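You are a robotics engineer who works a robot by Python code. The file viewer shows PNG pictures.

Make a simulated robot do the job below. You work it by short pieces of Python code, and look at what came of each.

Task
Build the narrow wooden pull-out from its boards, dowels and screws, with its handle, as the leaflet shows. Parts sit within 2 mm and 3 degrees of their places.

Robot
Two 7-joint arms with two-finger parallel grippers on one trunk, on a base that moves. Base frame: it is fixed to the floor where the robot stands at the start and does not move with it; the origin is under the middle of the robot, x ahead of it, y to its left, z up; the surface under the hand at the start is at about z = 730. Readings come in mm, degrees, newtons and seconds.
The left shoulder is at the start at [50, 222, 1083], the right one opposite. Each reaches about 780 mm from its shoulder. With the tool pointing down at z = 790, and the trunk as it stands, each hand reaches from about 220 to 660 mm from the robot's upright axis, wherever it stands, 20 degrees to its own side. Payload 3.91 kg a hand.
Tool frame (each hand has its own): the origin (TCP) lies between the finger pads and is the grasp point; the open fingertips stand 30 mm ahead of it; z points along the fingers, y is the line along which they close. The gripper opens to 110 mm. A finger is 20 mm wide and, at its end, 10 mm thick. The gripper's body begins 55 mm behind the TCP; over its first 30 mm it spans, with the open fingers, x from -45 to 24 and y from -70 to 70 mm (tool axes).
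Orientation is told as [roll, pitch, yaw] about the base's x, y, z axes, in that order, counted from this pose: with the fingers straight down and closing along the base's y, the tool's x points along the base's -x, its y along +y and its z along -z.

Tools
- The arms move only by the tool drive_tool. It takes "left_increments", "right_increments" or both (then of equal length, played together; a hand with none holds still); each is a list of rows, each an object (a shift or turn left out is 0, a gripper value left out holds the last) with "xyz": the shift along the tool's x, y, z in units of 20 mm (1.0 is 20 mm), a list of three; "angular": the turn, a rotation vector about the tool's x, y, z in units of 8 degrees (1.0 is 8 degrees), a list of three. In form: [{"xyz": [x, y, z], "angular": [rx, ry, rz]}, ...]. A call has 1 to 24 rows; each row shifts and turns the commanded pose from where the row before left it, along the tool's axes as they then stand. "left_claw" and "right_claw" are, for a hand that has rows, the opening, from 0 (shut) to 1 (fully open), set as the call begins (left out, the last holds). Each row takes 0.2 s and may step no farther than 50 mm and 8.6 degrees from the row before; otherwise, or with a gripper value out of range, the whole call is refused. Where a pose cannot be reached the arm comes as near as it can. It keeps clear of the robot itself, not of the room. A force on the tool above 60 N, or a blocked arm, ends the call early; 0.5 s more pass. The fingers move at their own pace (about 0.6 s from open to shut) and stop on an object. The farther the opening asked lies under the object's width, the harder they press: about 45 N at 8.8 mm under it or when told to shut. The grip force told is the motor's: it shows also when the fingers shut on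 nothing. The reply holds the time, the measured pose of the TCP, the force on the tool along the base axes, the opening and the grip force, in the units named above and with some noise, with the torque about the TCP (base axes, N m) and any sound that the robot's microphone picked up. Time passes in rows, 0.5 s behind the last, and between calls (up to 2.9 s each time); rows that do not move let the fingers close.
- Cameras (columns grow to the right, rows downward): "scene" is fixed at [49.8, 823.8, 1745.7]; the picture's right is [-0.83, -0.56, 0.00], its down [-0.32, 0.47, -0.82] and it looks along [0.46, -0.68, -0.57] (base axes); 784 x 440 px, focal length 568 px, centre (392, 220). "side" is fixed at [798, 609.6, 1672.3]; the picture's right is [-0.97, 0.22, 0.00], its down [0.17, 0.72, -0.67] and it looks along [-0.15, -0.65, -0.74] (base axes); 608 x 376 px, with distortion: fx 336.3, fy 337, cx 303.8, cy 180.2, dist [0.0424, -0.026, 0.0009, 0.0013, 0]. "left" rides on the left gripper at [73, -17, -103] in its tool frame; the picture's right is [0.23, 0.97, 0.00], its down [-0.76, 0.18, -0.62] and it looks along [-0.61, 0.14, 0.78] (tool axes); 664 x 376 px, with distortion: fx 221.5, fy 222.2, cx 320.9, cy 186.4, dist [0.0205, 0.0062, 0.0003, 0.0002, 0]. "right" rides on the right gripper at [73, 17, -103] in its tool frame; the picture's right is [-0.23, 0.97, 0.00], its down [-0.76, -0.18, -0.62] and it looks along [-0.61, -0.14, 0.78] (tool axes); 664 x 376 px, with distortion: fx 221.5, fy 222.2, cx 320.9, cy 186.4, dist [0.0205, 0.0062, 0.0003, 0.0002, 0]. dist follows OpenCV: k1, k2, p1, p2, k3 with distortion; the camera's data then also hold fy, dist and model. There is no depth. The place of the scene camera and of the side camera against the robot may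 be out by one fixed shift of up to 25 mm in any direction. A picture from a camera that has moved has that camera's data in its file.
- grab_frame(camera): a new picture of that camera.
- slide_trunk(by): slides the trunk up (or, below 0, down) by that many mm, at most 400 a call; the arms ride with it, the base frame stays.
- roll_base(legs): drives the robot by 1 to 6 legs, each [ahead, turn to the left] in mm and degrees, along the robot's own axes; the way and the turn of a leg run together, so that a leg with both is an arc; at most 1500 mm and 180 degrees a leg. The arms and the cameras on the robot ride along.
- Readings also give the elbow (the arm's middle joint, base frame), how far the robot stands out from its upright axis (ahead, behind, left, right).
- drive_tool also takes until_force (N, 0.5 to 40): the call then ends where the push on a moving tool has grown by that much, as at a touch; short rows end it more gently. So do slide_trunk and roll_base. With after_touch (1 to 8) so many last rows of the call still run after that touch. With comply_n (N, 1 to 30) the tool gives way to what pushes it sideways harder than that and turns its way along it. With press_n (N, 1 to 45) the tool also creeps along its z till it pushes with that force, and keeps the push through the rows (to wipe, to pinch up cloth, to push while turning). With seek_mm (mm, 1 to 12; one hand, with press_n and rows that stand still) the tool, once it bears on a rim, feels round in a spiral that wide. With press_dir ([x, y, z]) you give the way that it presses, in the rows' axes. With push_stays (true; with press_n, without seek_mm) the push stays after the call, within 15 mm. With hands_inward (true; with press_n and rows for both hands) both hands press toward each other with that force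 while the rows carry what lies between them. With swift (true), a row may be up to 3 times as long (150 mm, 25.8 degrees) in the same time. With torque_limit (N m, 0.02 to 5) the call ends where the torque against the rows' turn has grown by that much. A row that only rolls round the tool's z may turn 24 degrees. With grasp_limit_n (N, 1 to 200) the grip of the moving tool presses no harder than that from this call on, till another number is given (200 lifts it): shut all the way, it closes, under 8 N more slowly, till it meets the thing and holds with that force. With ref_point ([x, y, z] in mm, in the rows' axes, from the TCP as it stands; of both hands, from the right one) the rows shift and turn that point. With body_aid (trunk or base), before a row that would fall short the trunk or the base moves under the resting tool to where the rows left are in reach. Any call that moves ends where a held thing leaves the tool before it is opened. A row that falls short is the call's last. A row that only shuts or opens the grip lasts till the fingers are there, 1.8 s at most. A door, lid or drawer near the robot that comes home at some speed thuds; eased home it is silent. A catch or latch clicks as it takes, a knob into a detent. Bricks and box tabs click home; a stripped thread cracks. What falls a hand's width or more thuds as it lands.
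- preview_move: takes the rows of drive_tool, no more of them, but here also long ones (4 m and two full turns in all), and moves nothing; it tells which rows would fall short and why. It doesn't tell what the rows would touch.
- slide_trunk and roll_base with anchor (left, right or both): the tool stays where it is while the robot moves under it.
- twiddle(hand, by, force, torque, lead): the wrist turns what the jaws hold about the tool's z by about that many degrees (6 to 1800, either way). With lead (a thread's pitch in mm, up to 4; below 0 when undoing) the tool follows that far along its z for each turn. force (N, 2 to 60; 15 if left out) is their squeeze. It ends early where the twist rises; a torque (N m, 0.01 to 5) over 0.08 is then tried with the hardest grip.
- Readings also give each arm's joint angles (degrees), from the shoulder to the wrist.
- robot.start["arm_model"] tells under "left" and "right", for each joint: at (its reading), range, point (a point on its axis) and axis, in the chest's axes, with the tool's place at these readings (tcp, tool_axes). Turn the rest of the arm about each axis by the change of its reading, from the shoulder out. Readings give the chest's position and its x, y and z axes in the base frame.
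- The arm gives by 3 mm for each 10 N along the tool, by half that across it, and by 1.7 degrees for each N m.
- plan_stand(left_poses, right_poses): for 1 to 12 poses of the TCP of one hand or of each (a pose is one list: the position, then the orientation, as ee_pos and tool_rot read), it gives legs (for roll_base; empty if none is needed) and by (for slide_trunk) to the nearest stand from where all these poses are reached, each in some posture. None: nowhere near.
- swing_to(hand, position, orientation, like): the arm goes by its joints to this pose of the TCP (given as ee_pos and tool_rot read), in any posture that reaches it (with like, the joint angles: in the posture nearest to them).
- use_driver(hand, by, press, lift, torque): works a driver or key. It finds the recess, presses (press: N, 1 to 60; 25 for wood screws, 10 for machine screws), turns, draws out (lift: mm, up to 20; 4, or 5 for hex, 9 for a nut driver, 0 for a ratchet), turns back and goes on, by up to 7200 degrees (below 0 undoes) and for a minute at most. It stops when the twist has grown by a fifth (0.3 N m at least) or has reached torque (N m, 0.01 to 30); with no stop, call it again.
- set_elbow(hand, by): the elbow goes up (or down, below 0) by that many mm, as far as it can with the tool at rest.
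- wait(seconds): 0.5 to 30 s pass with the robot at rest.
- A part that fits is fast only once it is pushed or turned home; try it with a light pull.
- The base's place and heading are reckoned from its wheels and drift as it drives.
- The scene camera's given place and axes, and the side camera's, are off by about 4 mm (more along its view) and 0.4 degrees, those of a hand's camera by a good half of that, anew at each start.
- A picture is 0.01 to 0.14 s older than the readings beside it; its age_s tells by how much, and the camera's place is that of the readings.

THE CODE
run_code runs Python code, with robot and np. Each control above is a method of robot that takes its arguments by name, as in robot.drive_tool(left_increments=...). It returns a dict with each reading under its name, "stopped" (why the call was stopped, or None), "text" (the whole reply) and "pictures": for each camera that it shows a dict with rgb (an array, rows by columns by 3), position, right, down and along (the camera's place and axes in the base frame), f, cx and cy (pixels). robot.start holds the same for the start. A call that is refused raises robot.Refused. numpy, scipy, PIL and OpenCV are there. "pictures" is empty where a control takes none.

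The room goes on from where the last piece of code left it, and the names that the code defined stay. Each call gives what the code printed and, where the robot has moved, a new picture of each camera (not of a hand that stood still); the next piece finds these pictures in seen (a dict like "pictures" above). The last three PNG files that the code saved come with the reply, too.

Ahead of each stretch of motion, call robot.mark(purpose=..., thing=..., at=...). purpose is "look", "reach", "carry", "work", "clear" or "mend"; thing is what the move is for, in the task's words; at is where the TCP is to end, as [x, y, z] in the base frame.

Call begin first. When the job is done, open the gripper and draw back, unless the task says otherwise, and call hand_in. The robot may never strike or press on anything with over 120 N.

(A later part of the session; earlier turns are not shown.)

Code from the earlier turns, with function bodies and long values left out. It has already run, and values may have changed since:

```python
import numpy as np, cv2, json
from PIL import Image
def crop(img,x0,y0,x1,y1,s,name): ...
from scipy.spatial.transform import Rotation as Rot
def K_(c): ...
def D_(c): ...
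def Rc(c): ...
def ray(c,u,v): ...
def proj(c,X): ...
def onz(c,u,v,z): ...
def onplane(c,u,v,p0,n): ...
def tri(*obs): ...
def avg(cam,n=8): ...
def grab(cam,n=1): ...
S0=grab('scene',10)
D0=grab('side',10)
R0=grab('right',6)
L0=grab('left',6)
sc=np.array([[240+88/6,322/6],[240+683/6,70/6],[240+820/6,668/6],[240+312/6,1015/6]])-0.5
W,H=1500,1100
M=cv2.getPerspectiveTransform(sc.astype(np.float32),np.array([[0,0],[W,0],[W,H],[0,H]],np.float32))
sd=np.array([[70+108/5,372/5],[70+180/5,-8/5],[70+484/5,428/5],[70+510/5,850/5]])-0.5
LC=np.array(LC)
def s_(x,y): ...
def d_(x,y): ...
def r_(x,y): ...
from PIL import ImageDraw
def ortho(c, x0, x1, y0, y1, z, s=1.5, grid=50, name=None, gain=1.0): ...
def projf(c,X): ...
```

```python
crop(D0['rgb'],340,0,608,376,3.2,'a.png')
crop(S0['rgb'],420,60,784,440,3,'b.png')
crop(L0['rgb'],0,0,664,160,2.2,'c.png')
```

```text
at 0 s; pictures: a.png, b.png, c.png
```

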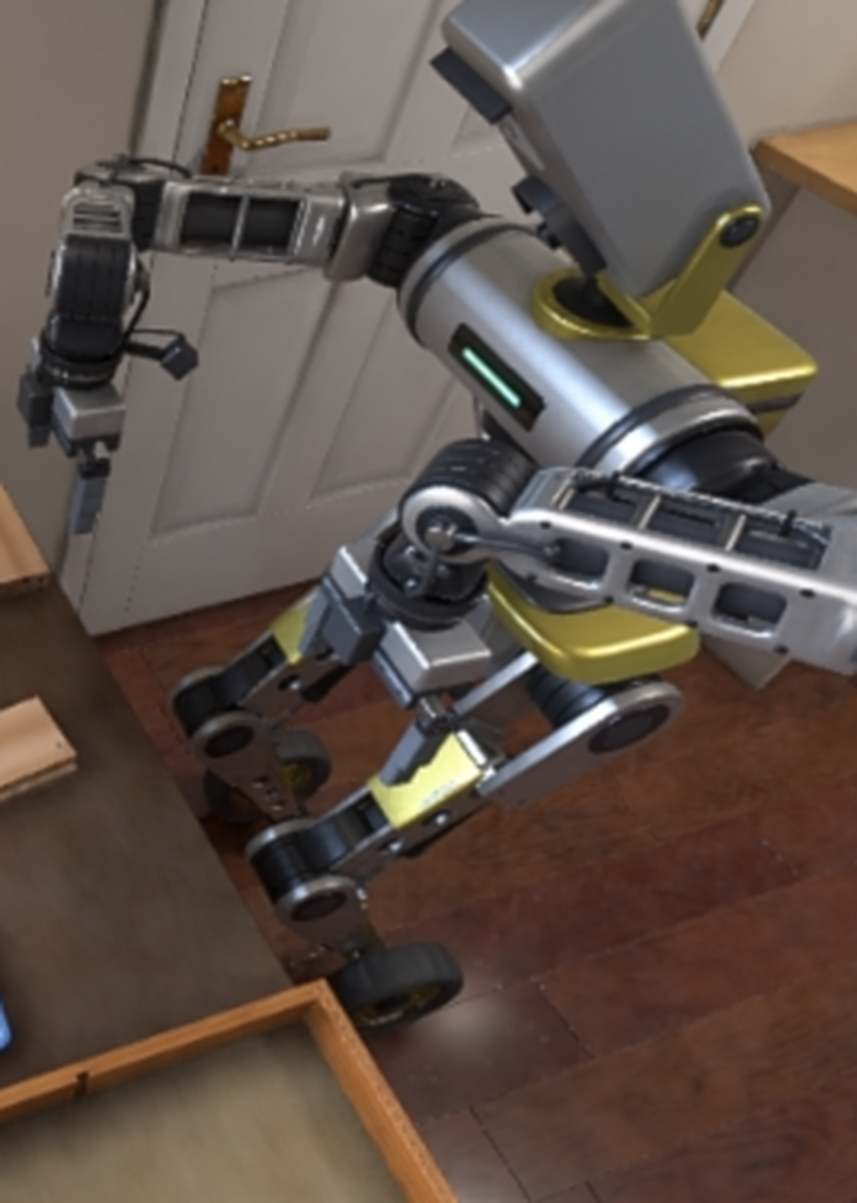

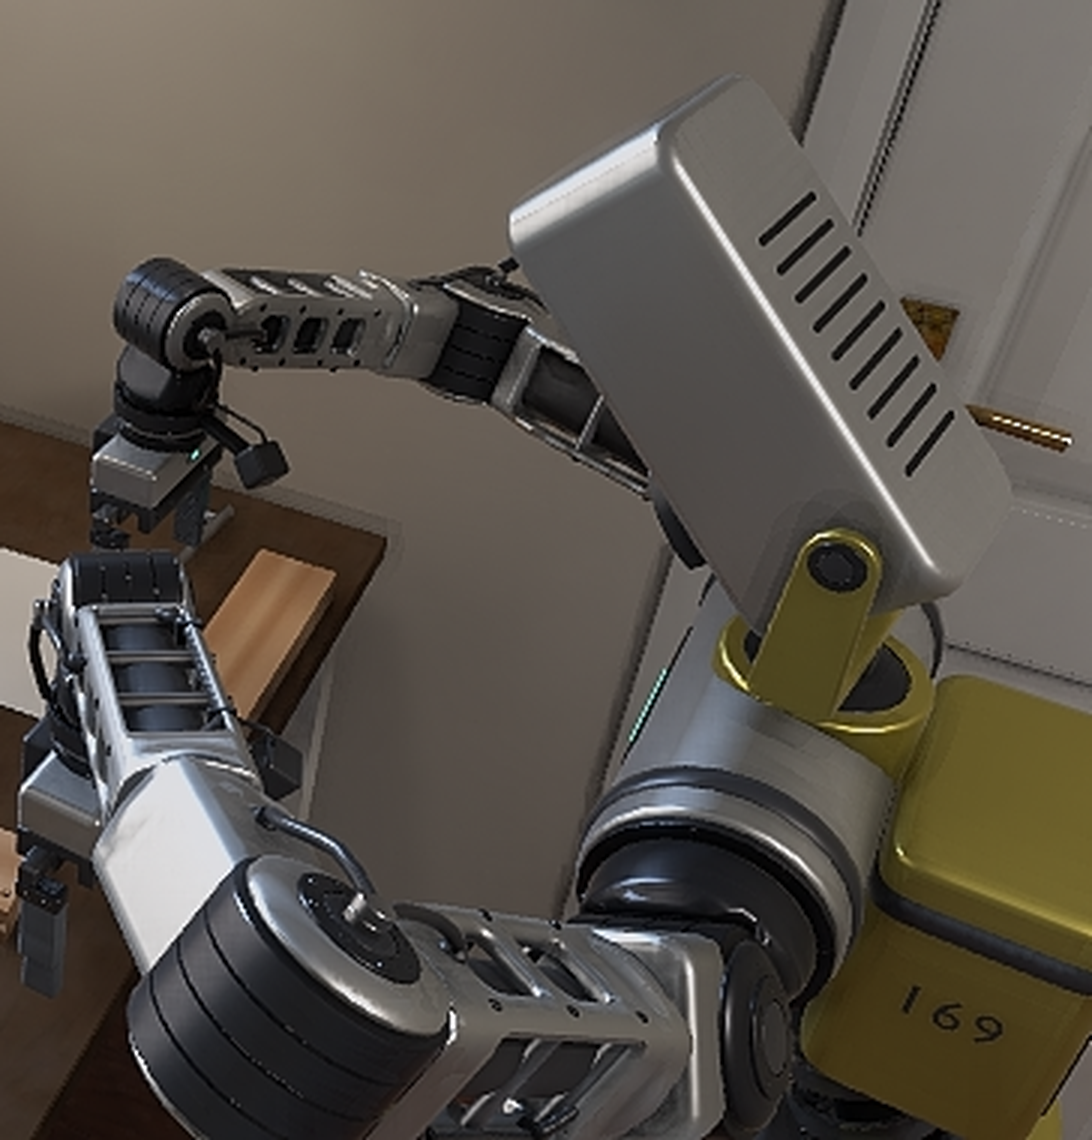

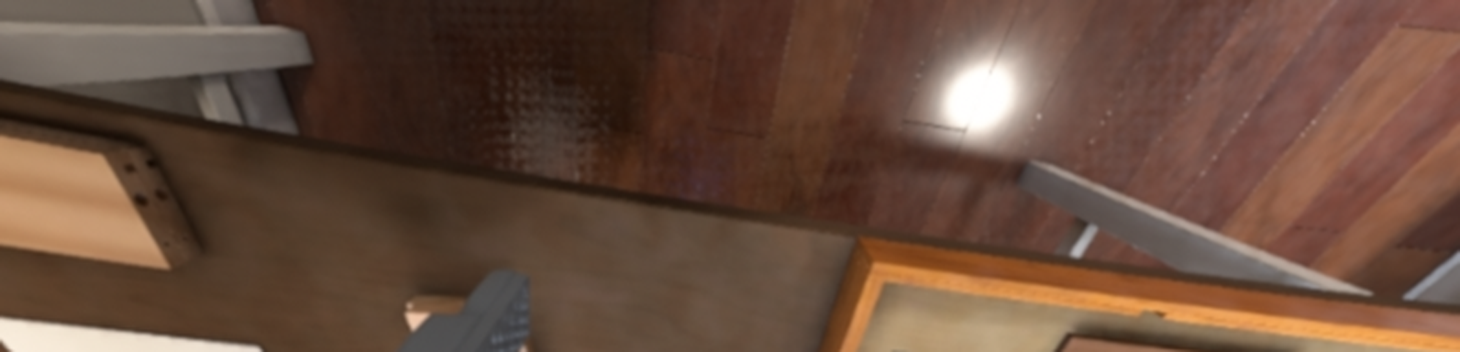

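```python
RB=np.diag([-1.,1,-1])
def rpy2R(r): return Rot.from_euler('xyz',r,degrees=True).as_matrix()@RB
def R2rpy(R): return Rot.from_matrix(R@RB).as_euler('xyz',degrees=True)
def rv(axis,deg): a=np.array(axis,float); return Rot.from_rotvec(a/np.linalg.norm(a)*np.radians(deg)).as_matrix()
def unit(v): v=np.array(v,float); return v/np.linalg.norm(v)
def Rzy(z,y):
    z=unit(z); y=np.array(y,float); y=unit(y-z*(y@z)); return np.stack([np.cross(y,z),y,z],1)
def Rzx(z,x):
    z=unit(z); x=np.array(x,float); x=unit(x-z*(x@z)); return np.stack([x,np.cross(z,x),z],1)
def ang(A,B): return np.degrees(np.linalg.norm(Rot.from_matrix(A.T@B).as_rotvec()))
ST={'last':robot.start}
def pose(h,r=None):
    r=r or ST['last']; return np.array(r[h+'_ee_pos'],float),rpy2R(r[h+'_tool_rot'])
AM=robot.start['arm_model']
def fk(h,q,full=False):
    m=AM[h]; R=np.eye(3); t=np.zeros(3); pts=[];axs=[]
    for i in range(7):
        a=np.array(m['axis'][i]); p=np.array(m['point'][i])
        pts.append(R@p+t); axs.append(R@a)
        Ri=rv(a,q[i]-m['at'][i]); t=R@(p-Ri@p)+t; R=R@Ri
    P=R@np.array(m['tcp'])+t; T=R@np.array(m['tool_axes']).T
    return (P,T,np.array(pts),np.array(axs)) if full else (P,T)
def chest(r=None):
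    r=r or ST['last']; return np.array(r['chest position'],float),np.array(r['chest axes'],float).T
def ik(h,P,R,q0,ch=None,w=0.02,iters=60):
    cp,cR=ch or chest(); Pl=cR.T@(np.array(P)-cp); Rl=cR.T@R
    rg=np.array(AM[h]['range']); q=np.clip(np.array(q0,float),rg[:,0]+2,rg[:,1]-2)
    for it in range(iters):
        p,T,pts,axs=fk(h,q,True)
        e=np.r_[(Pl-p)/200,Rot.from_matrix(Rl@T.T).as_rotvec()]
        if np.linalg.norm(e)<1e-4: break
        J=np.vstack([np.cross(axs,p-pts).T/200,axs.T])
        free=np.ones(7,bool)
        for _ in range(3):
            Jf=J*free; dq=np.degrees(Jf.T@np.linalg.solve(Jf@Jf.T+w*w*np.eye(6),e))
            bad=((q<=rg[:,0]+2.01)&(dq<0))|((q>=rg[:,1]-2.01)&(dq>0))
            if not bad.any(): break
            free&=~bad
        m=np.abs(dq).max()
        if m>20: dq*=20/m
        q=np.clip(q+dq,rg[:,0]+2,rg[:,1]-2)
    p,T,pts,axs=fk(h,q,True)
    return q,np.linalg.norm(Pl-p),ang(T,Rl),pts@cR.T+cp
def margin(h,q):
    rg=np.array(AM[h]['range']); return np.minimum(q-rg[:,0],rg[:,1]-q)
def iks(h,P,R,ch=None,n=30,seed=0):
    rng=np.random.default_rng(seed); rg=np.array(AM[h]['range']); out=[]
    for i in range(n):
        q,e,a,pts=ik(h,P,R,rng.uniform(rg[:,0],rg[:,1]),ch)
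        if e<1 and a<.5: out.append((margin(h,q).min(),q,pts[3]))
    out.sort(key=lambda x:-x[0]); return out
def rows_of(P0,R0_,poses):
    rows=[];p,R=P0,R0_
    for P1,R1 in poses:
        rows.append({'xyz':[float(v) for v in R.T@(P1-p)/20],'angular':[float(v) for v in np.degrees(Rot.from_matrix(R.T@R1).as_rotvec())/8]}); p,R=P1,R1
    return rows
def interp(P0,R0_,wps,step=40,astep=7.5,n=None,ease=True):
    # poses along waypoints, evenly timed
    W=[(np.array(P0,float),R0_)]+[(np.array(p,float),R) for p,R in wps]
    L=np.array([max(np.linalg.norm(W[i+1][0]-W[i][0])/step,ang(W[i][1],W[i+1][1])/astep,1e-6) for i in range(len(W)-1)])
    out=[]
    ns=np.maximum(1,np.ceil(L-1e-6)).astype(int)
    if n is not None:
        while ns.sum()<n: ns[np.argmax(L/ns)]+=1
    for i,k in enumerate(ns):
        d=Rot.from_matrix(W[i][1].T@W[i+1][1]).as_rotvec()
        for j in range(1,k+1):
            s=j/k; out.append((W[i][0]+(W[i+1][0]-W[i][0])*s,W[i][1]@Rot.from_rotvec(d*s).as_matrix()))
    return out
CAMT={}
for h,c in(('right',R0),('left',L0)):
    p,R=pose(h); CAMT[h]=(R.T@(c['position']-p),R.T@Rc(c).T); print(h,CAMT[h])
def camat(h,P,R):
    c=dict(R0 if h=='right' else L0); c['position']=P+R@CAMT[h][0]; A=(R@CAMT[h][1]).T; c['right'],c['down'],c['along']=A; return c
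LCc=LC+[-5,25,12]; Lm=LCc.mean(0); Lu=unit(LCc[0]+LCc[1]-LCc[2]-LCc[3]); Lr=unit(LCc[1]+LCc[2]-LCc[0]-LCc[3]); Ln=unit(np.cross(Lr,Lu)); print(Lm,Lu,Lr,Ln)
def lookpose(d,up,tilt=18):
    z=-Ln*np.cos(np.radians(tilt))-Lu*np.sin(np.radians(tilt))
    R=rv(Lu,-8)@Rzy(z,-Lr); C=Lm+Ln*d+Lu*up
    return C-R@CAMT['right'][0],R
for bx in(150,200):
  for d,up in((260,0),(200,70),(200,-70)):
    P_,R_=lookpose(d,up); print(P_,R2rpy(R_),proj(camat('right',P_,R_),LCc).round().tolist(), 'tip clr',(P_+R_[:,2]*30-Lm)@Ln)
    q,e,a,pts=ik('right',P_,R_,robot.start['right_joint angles'],(np.array([bx,0,1083.]),np.eye(3))); print('   ',bx,q,e,a,pts[3])
```

```text
right (array([  69.8 ,   18.12, -103.93]), array([[-0.23, -0.76, -0.61],
       [ 0.97, -0.18, -0.14],
       [-0.  , -0.62,  0.78]]))
left (array([  73.58,  -16.74, -105.33]), array([[ 0.23, -0.76, -0.61],
       [ 0.97,  0.18,  0.14],
       [-0.  , -0.62,  0.78]]))
[1057.72 -295.94 1161.28] [ 0.25 -0.    0.97] [ 0.08 -1.    0.  ] [-0.96 -0.07  0.25]
[ 930.99 -339.64 1230.35] [ -3.56 -57.23  -0.01] [[618.0, 204.0], [239.0, 232.0], [144.0, -15.0], [890.0, -494.0]] tip clr 114.70435837606608
    150 [ 115.98   19.05 -110.05   18.2   -81.89   45.87 -170.  ] 38.65060976619754 9.988989358965785 [ 461.42 -301.61 1202.8 ]
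[1006.66 -335.3  1282.84] [ -3.56 -57.23  -0.01] [[763.0, 144.0], [193.0, 210.0], [-22.0, -225.0], [15828.0, -24008.0]] tip clr 54.70435837606628
    150 [ 114.65   13.77 -110.86   12.05  -82.12   36.3  -170.  ] 93.77017376898625 18.42821555168103 [ 469.73 -274.94 1199.02]
[ 971.06 -335.15 1147.44] [ -3.56 -57.23  -0.01] [[680.0, 314.0], [232.0, 298.0], [122.0, 53.0], [1155.0, -481.0]] tip clr 54.70435837606613
    150 [ 106.73   16.5  -111.52   15.33  -80.7    36.88 -170.  ] 42.46199622562613 9.37343886140242 [ 480.47 -288.93 1159.67]
[ 930.99 -339.64 1230.35] [ -3.56 -57.23  -0.01] [[618.0, 204.0], [239.0, 232.0], [144.0, -15.0], [890.0, -494.0]] tip clr 114.70435837606608
    200 [ 119.66   24.52 -106.46   27.74  -84.28   53.56 -170.  ] 18.972477095950694 4.225507201959659 [ 495.01 -328.32 1216.05]
[1006.66 -335.3  1282.84] [ -3.56 -57.23  -0.01] [[763.0, 144.0], [193.0, 210.0], [-22.0, -225.0], [15828.0, -24008.0]] tip clr 54.70435837606628
    200 [ 117.71   15.94 -111.98   14.7   -80.41   43.24 -170.  ] 62.13988874009125 14.176119388039483 [ 511.34 -286.14 1211.88]
[ 971.06 -335.15 1147.44] [ -3.56 -57.23  -0.01] [[680.0, 314.0], [232.0, 298.0], [122.0, 53.0], [1155.0, -481.0]] tip clr 54.70435837606613
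    200 [ 110.18   21.53 -108.36   23.32  -83.07   44.06 -170.  ] 18.889458824367633 4.389063242515888 [ 518.57 -313.81 1175.05]
at 0 s; pictures: none, as the robot has not moved
```

```python
def lookat(h,C,target,rightdir,u0=321,v0=70):
    dc=unit([(u0-320.9)/221.5,(v0-186.4)/222.2,1]); dw=unit(np.array(target)-C)
    A=Rzx(dc,[1,0,0]); B=Rzx(dw,rightdir); Rcw=B@A.T   # cam->world
    R=Rcw@CAMT[h][1].T; return C-R@CAMT[h][0],R
for bx in(200,):
  for d,up,tu in((215,-70,-95),(215,-40,-5),(215,-10,80)):
    P_,R_=lookat('right',Lm+Ln*d+Lu*up,Lm+Lu*tu,-Lr); print(P_,R2rpy(R_),'tip clr',(P_+R_[:,2]*30-Lm)@Ln)
    ch=(np.array([bx,0,1083.]),np.eye(3))
    q,e,a,pts=ik('right',P_,R_,robot.start['right_joint angles'],ch); print('   ',bx,q,e,a,pts[3])
    for m,q,el in iks('right',P_,R_,ch,12)[:4]: print('       ',round(m),q,el)
print(robot.preview_move(right_increments=rows_of(*pose('right'),[(P_-[200,0,0],R_)]))['text'])
```

```text
[ 958.67 -303.78 1153.84] [-20.07 -55.49  28.23] tip clr 65.60709124814377
    200 [ 107.91   31.41  -91.9    44.89 -105.29   46.12 -170.  ] 23.255670948206763 8.985078758623127 [ 501.82 -360.28 1163.72]
        21 [112.63  -0.62 117.66  22.72 -96.14 -48.92 -45.37] [ 528.45 -236.69 1189.08]
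        21 [ 113.87    0.15  125.08   22.71 -103.78  -47.43  -45.01] [ 526.77 -239.33 1193.01]
        14 [  96.81   13.12  -19.29   22.54 -150.34   60.88  156.69] [ 537.08 -283.35 1136.33]
        5 [ 116.24   16.36 -141.62   22.67  146.34  -41.2   -22.4 ] [ 516.21 -294.15 1196.81]
[ 959.96 -304.95 1217.2 ] [-38.23 -69.1   44.13] tip clr 79.13742173624364
    200 [ 116.68   32.08 -107.55   42.43  -95.03   30.27 -170.  ] 44.83355462618094 7.183702682234553 [ 487.07 -364.15 1195.44]
        18 [120.68  -4.64 127.82  36.85 -84.23 -35.91 -66.46] [ 512.47 -213.86 1224.56]
        12 [  92.13   15.91  -18.07   36.77 -149.7    53.49  159.81] [ 537.05 -297.82 1112.69]
        8 [123.38  -2.08 139.35  36.85 -95.56 -32.07 -66.47] [ 507.1  -224.43 1234.3 ]
        2 [ 124.44   20.7  -144.7    36.81  144.32  -21.47  -17.75] [ 492.18 -316.66 1229.36]
[ 955.02 -306.48 1273.04] [-77.85 -76.55  81.92] tip clr 98.80406197148668
    200 [ 119.61   29.08 -114.23   42.32  -90.     17.23 -170.  ] 0.4056318829569869 0.16397214482274453 [ 487.88 -350.97 1208.81]
        12 [  90.98   16.22  -15.31   41.91 -150.3    44.32  159.63] [ 536.9  -300.29 1107.21]
        9 [126.56  -3.83 138.12  41.96 -68.17 -27.8  -90.32] [ 498.08 -215.66 1248.56]
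        4 [127.68  -2.47 142.85  41.95 -71.59 -26.09 -91.69] [ 495.46 -221.45 1252.55]
        2 [ 128.02   22.7  -144.39   41.91  -43.57    7.85  169.52] [ 479.83 -326.36 1242.14]
every row is in reach
at 0 s; pictures: scene, side
```

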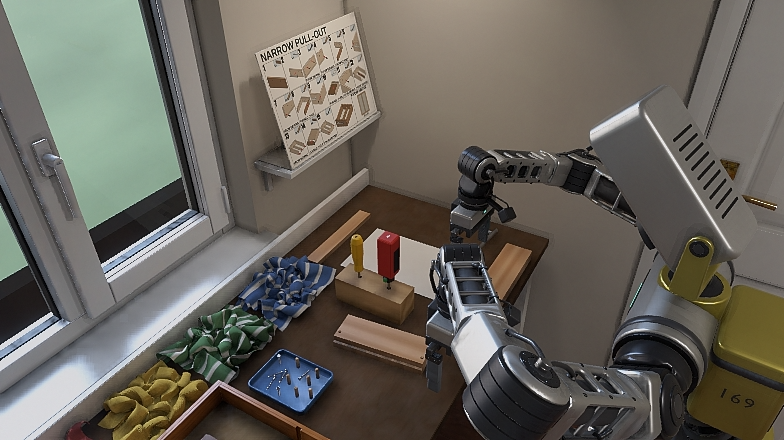

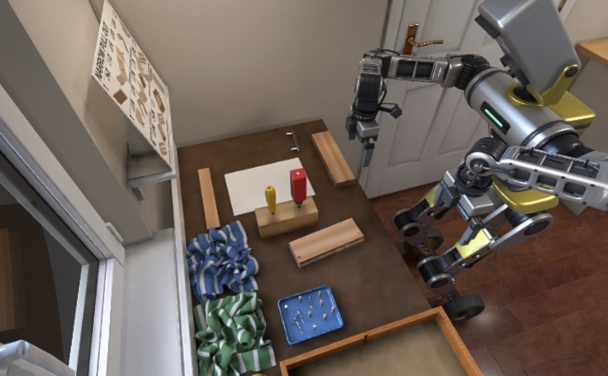

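```python
LOG=[]
def rec(r,show=True,hs=None):
    ST['last']=r; LOG.append({k:v for k,v in r.items() if k!='pictures'})
    if show:
        s='t=%.1f stopped=%s'%(r['t'],r['stopped'])
        for h in (hs or ('left','right')):
            s+='\n  %s p=%s rpy=%s F=%s T=%s w=%.1f g=%.1f q=%s el=%s'%(h[0].upper(),r[h+'_ee_pos'],r[h+'_tool_rot'],r[h+'_ft_force'],r[h+'_ft_torque'],r[h+'_grip_width'],r[h+'_grasp_force'],[int(round(v)) for v in r[h+'_joint angles']],[int(v) for v in r[h+'_elbow']])
        known=('t:','left_','right_','trunk travel','robot x','stands out','chest ')
        ex=[l for l in r['text'].split('\n') if l.strip() and not l.startswith(known)]
        if ex: s+='\n  | '+' | '.join(ex)
        print(s)
    return r
def go(h,wps,claw=None,step=40,astep=7.5,show=True,start=None,pad=0,**kw):
    P0,R0_=start or pose(h); ps=interp(P0,R0_,wps,step,astep); rows=rows_of(P0,R0_,ps)+[{'xyz':[0,0,0]}]*pad
    for i in range(0,len(rows),24):
        a={h+'_increments':rows[i:i+24]}
        if claw is not None: a[h+'_claw']=claw
        r=robot.drive_tool(**a,**kw); last=i+24>=len(rows) or r['stopped']
        rec(r,show and bool(last),[h])
        if r['stopped']: break
    p,R=pose(h)
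    if show: print('  err',wps[-1][0]-p,round(ang(R,wps[-1][1]),2))
    return r
def pv(h,wps,start=None):
    P0,R0_=start or pose(h); return robot.preview_move(**{h+'_increments':rows_of(P0,R0_,[(np.array(p,float),R) for p,R in wps])})['text']
LP=[lookat('right',Lm+Ln*215+Lu*up,Lm+Lu*tu,-Lr) for up,tu in((-10,80),(-40,-5),(-70,-95))]
print(pv('right',[(p-[200,0,0],R) for p,R in LP]))
robot.mark(purpose='look',thing='leaflet',at=[float(v) for v in LP[0][0]])
r=go('right',[(LP[0][0]-[200,0,0],LP[0][1])])
RA=grab('right',4); SA=grab('scene',4); DA=grab('side',4); STA=ST['last']
Image.fromarray(RA['rgb'][::-1,::-1]).resize((1328,752),Image.LANCZOS).save('a.png')
```

```text
right hand would fall short: row 2, 3 (row 2: joint 7 at its end (1 is at the shoulder); short by 51.0 mm and 13.0 degrees; another posture of the arm reaches the last pose; with body_aid the robot looks for a place from which the rows are in reach)
t=4.0 stopped=None
  R p=[757.0, -307.2, 1272.8] rpy=[-78.1, -76.6, 82.3] F=[0.6, 0.3, 1.2] T=[0.01, -0.06, -0.01] w=109.9 g=0.1 q=[118, 29, -111, 41, -90, 18, -172] el=[292, -350, 1203]
  | right joints allow a turn about the tool's z of: [360.0, 0.0]
  err [-1.98  0.72  0.24] 0.16
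at 4 s; pictures: scene, right, side, a.png
```

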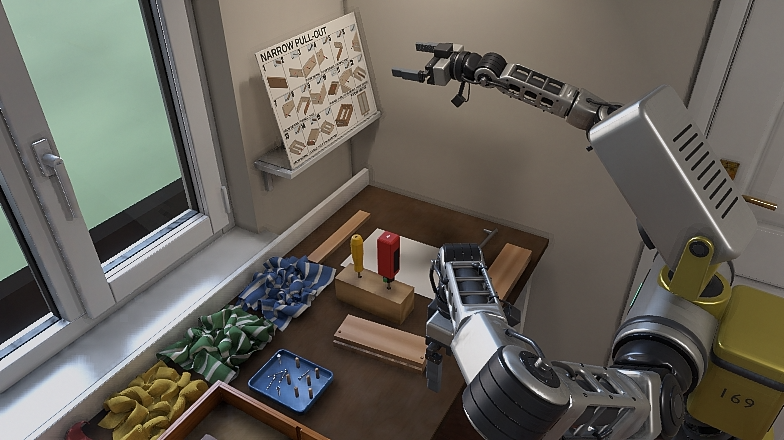

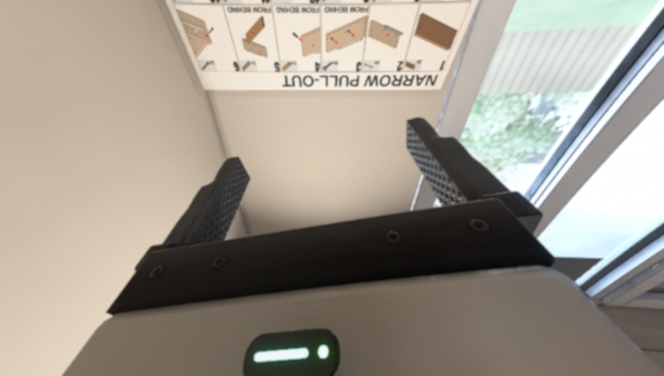

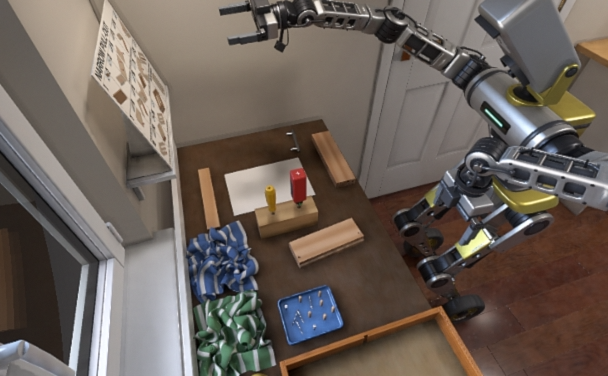

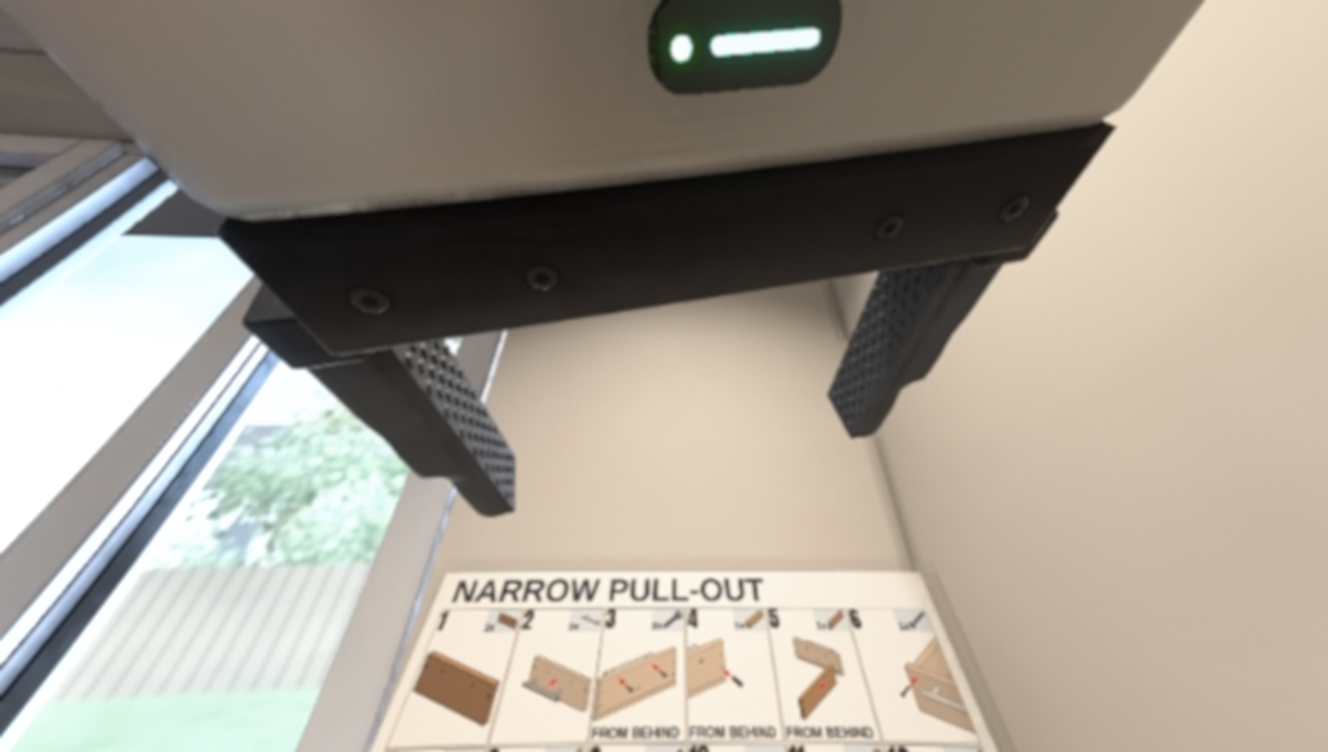

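```python
r=rec(robot.roll_base(legs=[[200,0]])); print(r['robot x, y, heading'],r['chest position'],r['chest axes'],r['stands out'])
RB1=grab('right',6); LB1=grab('left',6); STB=ST['last']
def leaf(c,name,s=3.4,v0=-160,v1=160,u0=-225,u1=225):
    us=u0+(np.arange(int((u1-u0)*s))+.5)/s; vs=v1-(np.arange(int((v1-v0)*s))+.5)/s
    X=Lm+us[None,:,None]*Lr+vs[:,None,None]*Lu
    uv=projf(c,X.reshape(-1,3)).reshape(len(vs),len(us),2).astype(np.float32)
    im=cv2.remap(c.get('rgbf',c['rgb']).astype(np.float32),uv[...,0],uv[...,1],cv2.INTER_CUBIC)
    bl=cv2.GaussianBlur(im,(0,0),s*0.9); im=im+(im-bl)*1.0
    Image.fromarray(np.clip(im,0,255).astype(np.uint8)).save(name)
leaf(RB1,'a.png',3.6,10,170)
```

```text
t=5.9 stopped=None
  L p=[534.1, 227.2, 1007.9] rpy=[0.0, -0.1, 0.2] F=[0.4, -0.3, -0.5] T=[-0.01, -0.02, 0.0] w=109.9 g=0.0 q=[-28, 129, 42, 125, 122, -77, 54] el=[352, 446, 1250]
  R p=[957.0, -307.5, 1271.5] rpy=[-78.0, -76.6, 82.2] F=[0.6, 0.2, -0.3] T=[-0.01, -0.02, 0.04] w=109.9 g=0.1 q=[118, 29, -111, 41, -90, 18, -172] el=[490, -349, 1202]
[200.0, 1.7, 0.1] [199.7, 1.3, 1083.5] [[1.0, 0.0012, -0.0003], [-0.0012, 1.0, 0.0], [0.0003, 0.0, 1.0]] [792.0, 293.0, 518.0, 416.0]
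at 6 s; pictures: scene, right, left, side, a.png
```

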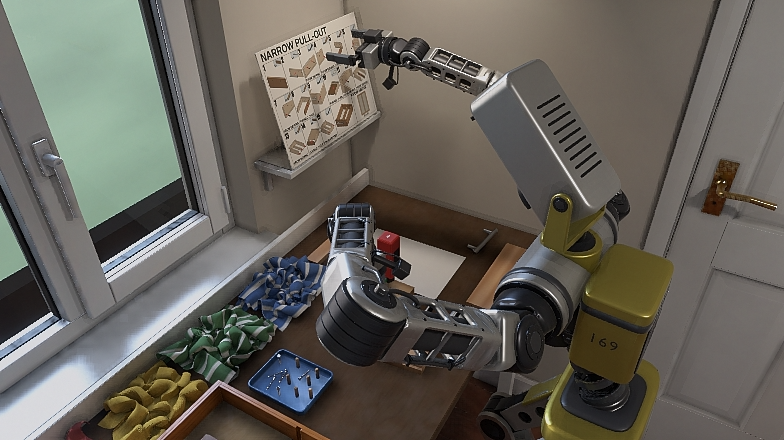

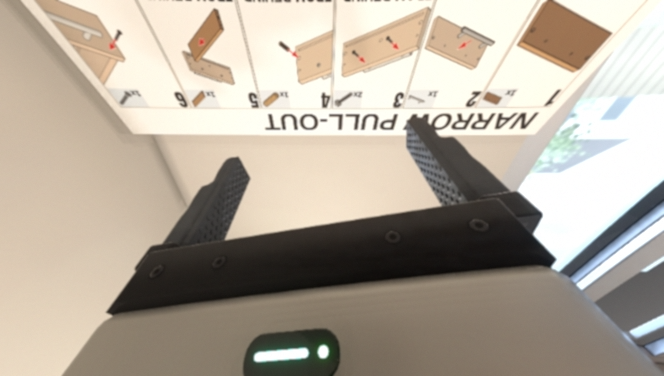

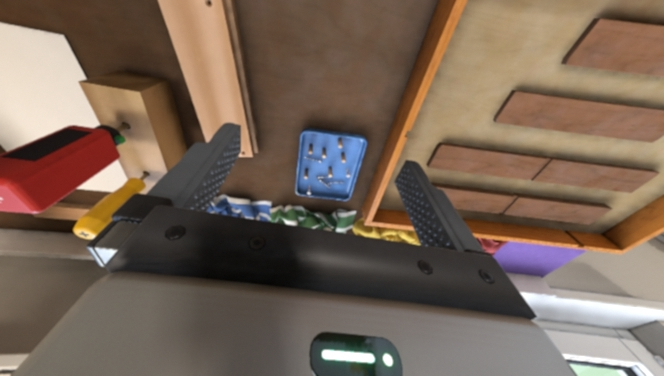

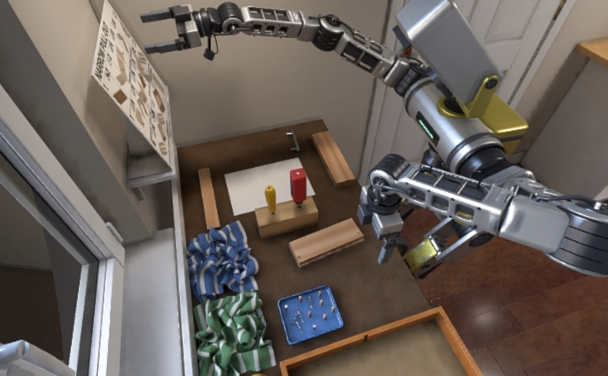

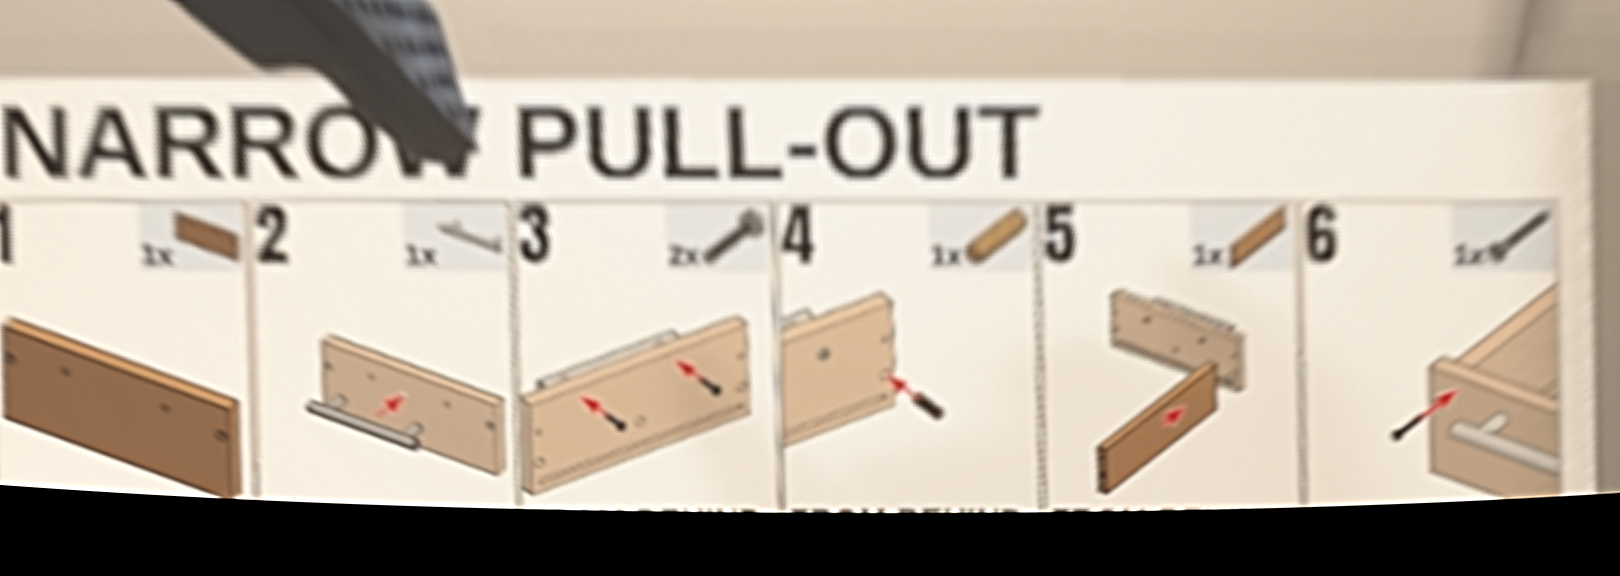

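```python
for roll in(0,-10,10,20,-20,30):
    W=[]
    for d,up,tu in((220,-30,-15),(225,-60,-105)):
        P_,R_=lookat('right',Lm+Ln*d+Lu*up+Lr*-10,Lm+Lu*tu-Lr*10,rv(Ln,roll)@-Lr,v0=75); W.append((P_,R_))
    print(roll,pv('right',W))
```

```text
0 right hand would fall short: row 1, 2 (row 1: joint 7 at its end (1 is at the shoulder); short by 54.0 mm and 18.0 degrees; another posture of the arm reaches the last pose; with body_aid the robot looks for a place from which the rows are in reach)
-10 right hand would fall short: row 1, 2 (row 1: joint 7 at its end (1 is at the shoulder); short by 53.0 mm and 21.0 degrees; the last pose is in reach with the trunk moved by 50.0 mm; with body_aid the robot looks for a place from which the rows are in reach)
10 right hand would fall short: row 1, 2 (row 1: joint 7 at its end (1 is at the shoulder); short by 57.0 mm and 21.0 degrees; another posture of the arm reaches the last pose; with body_aid the robot looks for a place from which the rows are in reach)
20 right hand would fall short: row 1, 2 (row 1: joint 7 at its end (1 is at the shoulder); short by 62.0 mm and 26.0 degrees; another posture of the arm reaches the last pose; with body_aid the robot looks for a place from which the rows are in reach)
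-20 right hand would fall short: row 1, 2 (row 1: joint 7 at its end (1 is at the shoulder); short by 53.0 mm and 25.0 degrees; the last pose is in reach with the trunk moved by 50.0 mm; with body_aid the robot looks for a place from which the rows are in reach)
30 right hand would fall short: row 1, 2 (row 1: joint 7 at its end (1 is at the shoulder); short by 69.0 mm and 34.0 degrees; another posture of the arm reaches the last pose; with body_aid the robot looks for a place from which the rows are in reach)
at 6 s; pictures: scene, side
```

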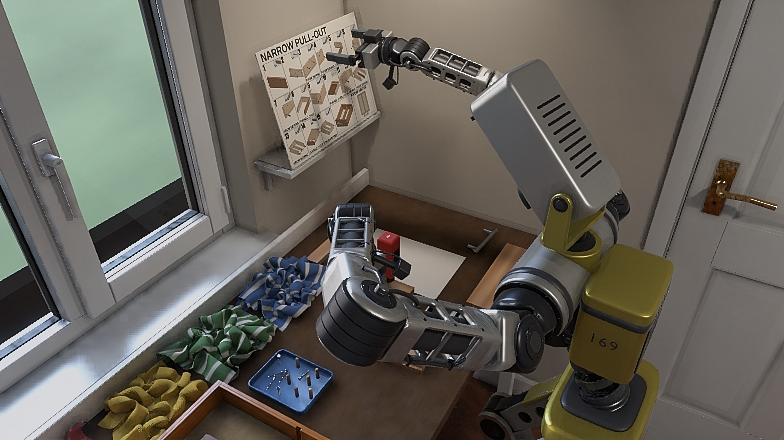

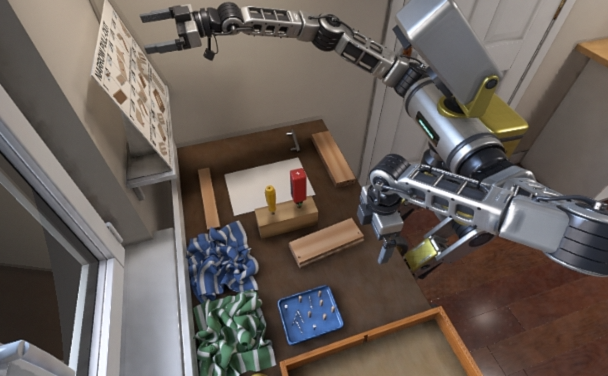

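```python
Pn,Rn=pose('right')
for pit in(0,6,12):
    W=[(Pn-Lu*(105-pit*2)+Ln*8,rv([0,1,0],pit)@Rn),(Pn-Lu*(190-pit*3)+Ln*8,rv([0,1,0],pit*1.5)@Rn)]
    print(pit,pv('right',W),[ (w[0].round(),(proj(camat('right',*w),[Lm+Lu*v for v in(30,-55,-150)])[:,1]).round()) for w in W])
```

```text
0 every row is in reach [(array([ 923., -308., 1172.]), array([ 119.,   29., -224.])), (array([ 901., -308., 1090.]), array([170., 119.,  14.]))]
6 every row is in reach [(array([ 926., -308., 1184.]), array([ 123.,   31., -202.])), (array([ 906., -308., 1107.]), array([182., 124.,  17.]))]
12 every row is in reach [(array([ 929., -308., 1195.]), array([ 126.,   33., -177.])), (array([ 910., -308., 1125.]), array([192., 128.,  22.]))]
at 6 s; pictures: scene, side
```

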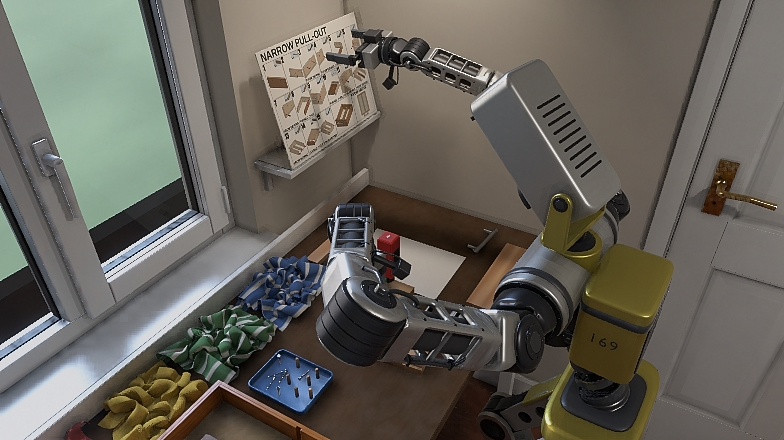

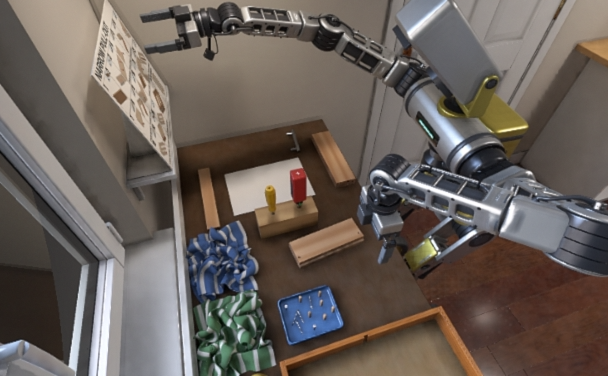

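```python
pit=4
W=[(Pn-Lu*(105-pit*2)+Ln*8,rv([0,1,0],pit)@Rn),(Pn-Lu*(190-pit*3)+Ln*8,rv([0,1,0],pit*1.5)@Rn)]
robot.mark(purpose='look',thing='leaflet',at=[float(v) for v in W[1][0]])
go('right',W[:1]); RB2=grab('right',6)
go('right',W[1:]); RB3=grab('right',6)
leaf(RB2,'a.png',3.6,-75,50,-235,225); leaf(RB3,'b.png',3.6,-165,-30,-235,225)
```

```text
t=6.9 stopped=None
  R p=[924.6, -306.4, 1179.6] rpy=[-62.4, -75.7, 66.9] F=[0.7, -0.4, -0.3] T=[0.03, 0.0, -0.02] w=109.9 g=0.1 q=[117, 42, -114, 67, -132, 20, -130] el=[462, -406, 1177]
  | right joints allow a turn about the tool's z of: [360.0, -90.0]
  err [ 0.02 -1.58  0.12] 0.26
t=8.0 stopped=None
  R p=[903.8, -308.0, 1103.0] rpy=[-56.0, -74.6, 60.9] F=[-0.4, -0.4, -0.2] T=[0.0, 0.0, -0.03] w=109.9 g=0.0 q=[106, 50, -106, 79, -152, 25, -118] el=[451, -436, 1133]
  | right joints allow a turn about the tool's z of: [360.0, -80.0]
  err [ 0.22  0.1  -1.62] 0.26
at 8 s; pictures: scene, right, side, a.png, b.png
```

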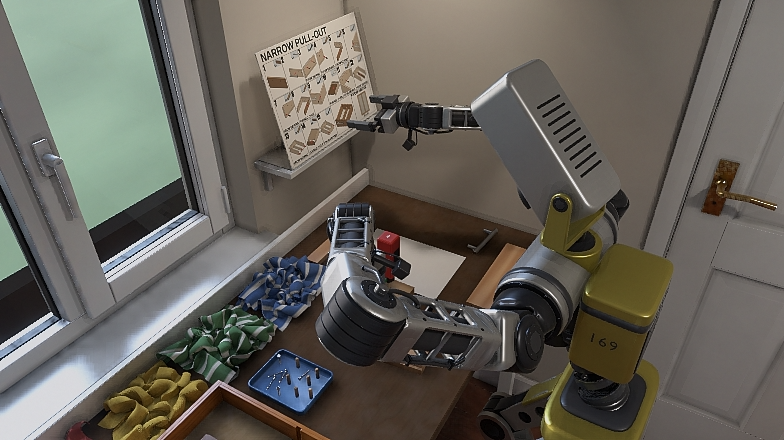

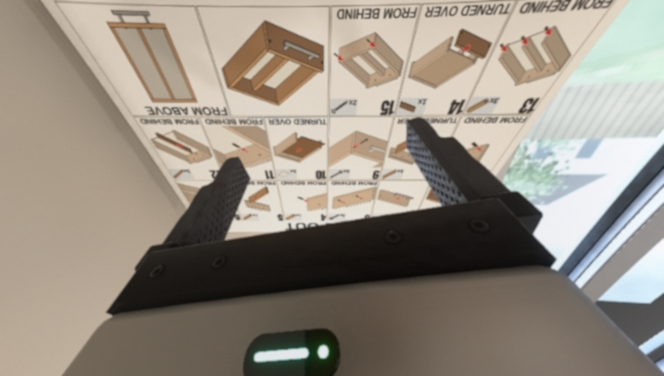

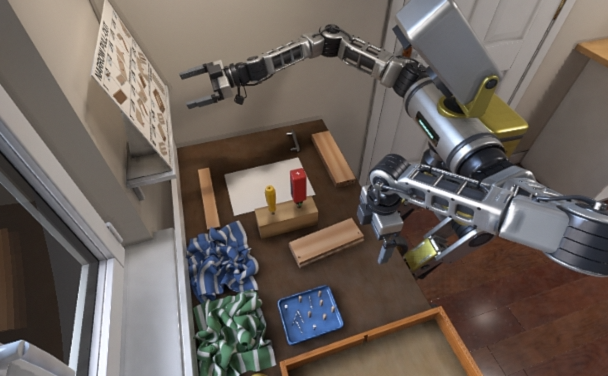

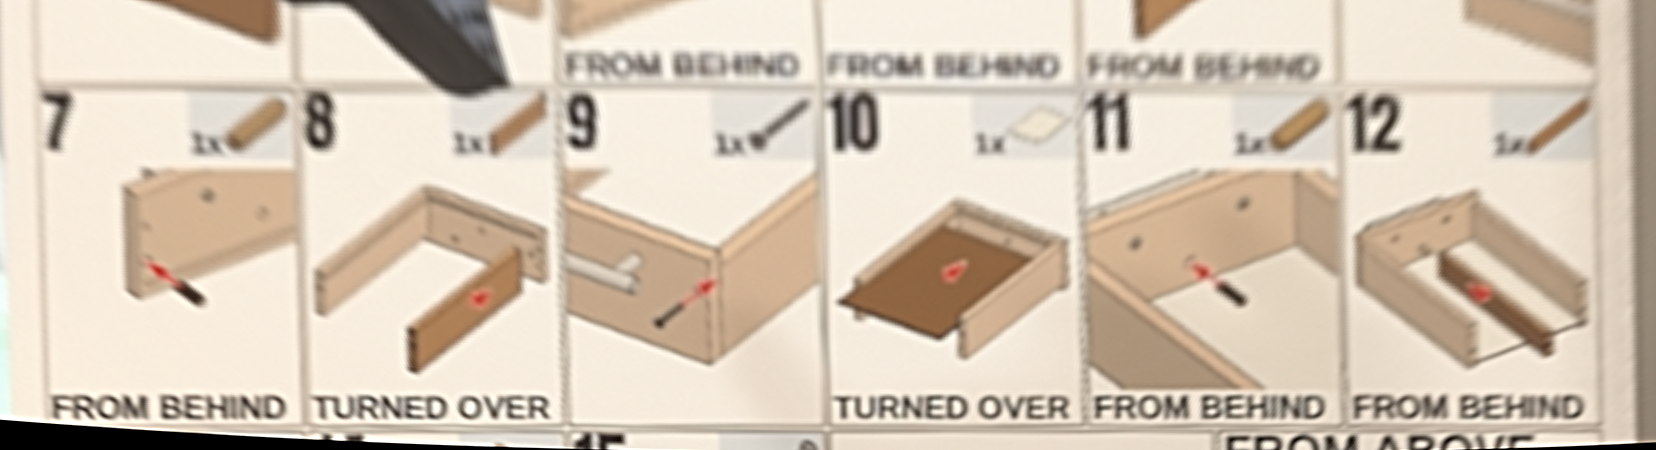

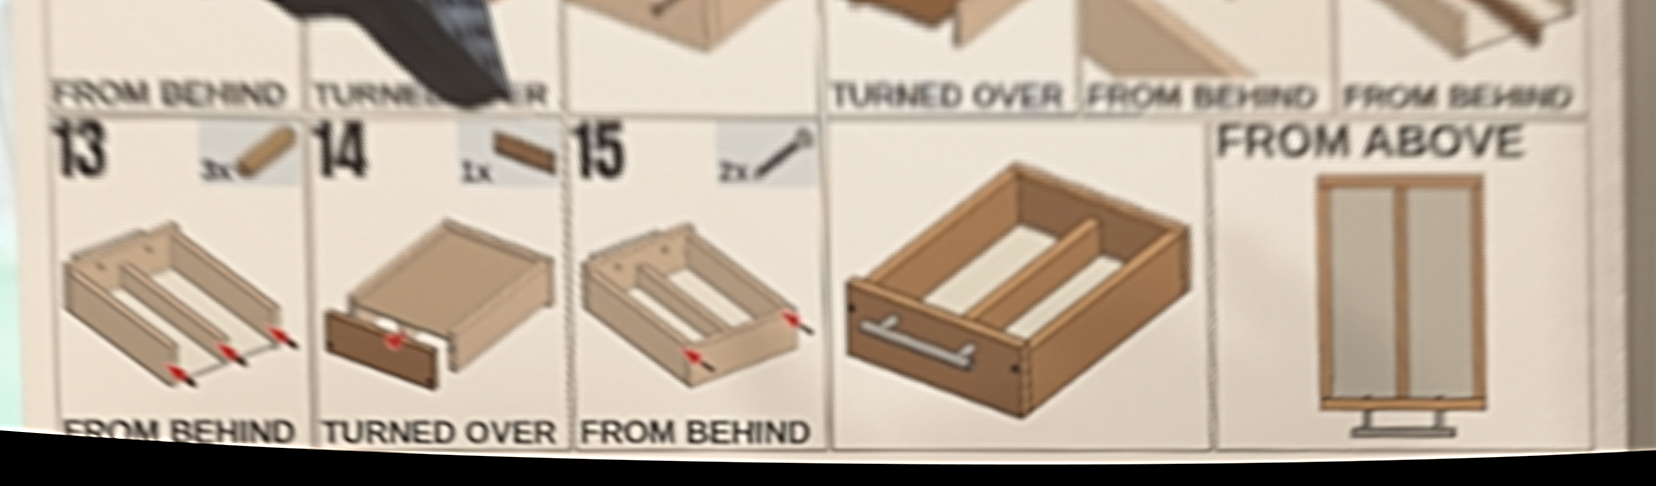

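```python
leaf(RB1,'a.png',7,25,120,-235,-5); leaf(RB1,'b.png',7,25,120,-15,215); leaf(RB2,'c.png',7,-70,28,-230,0)
```

```text
at 8 s; pictures: a.png, b.png, c.png
```

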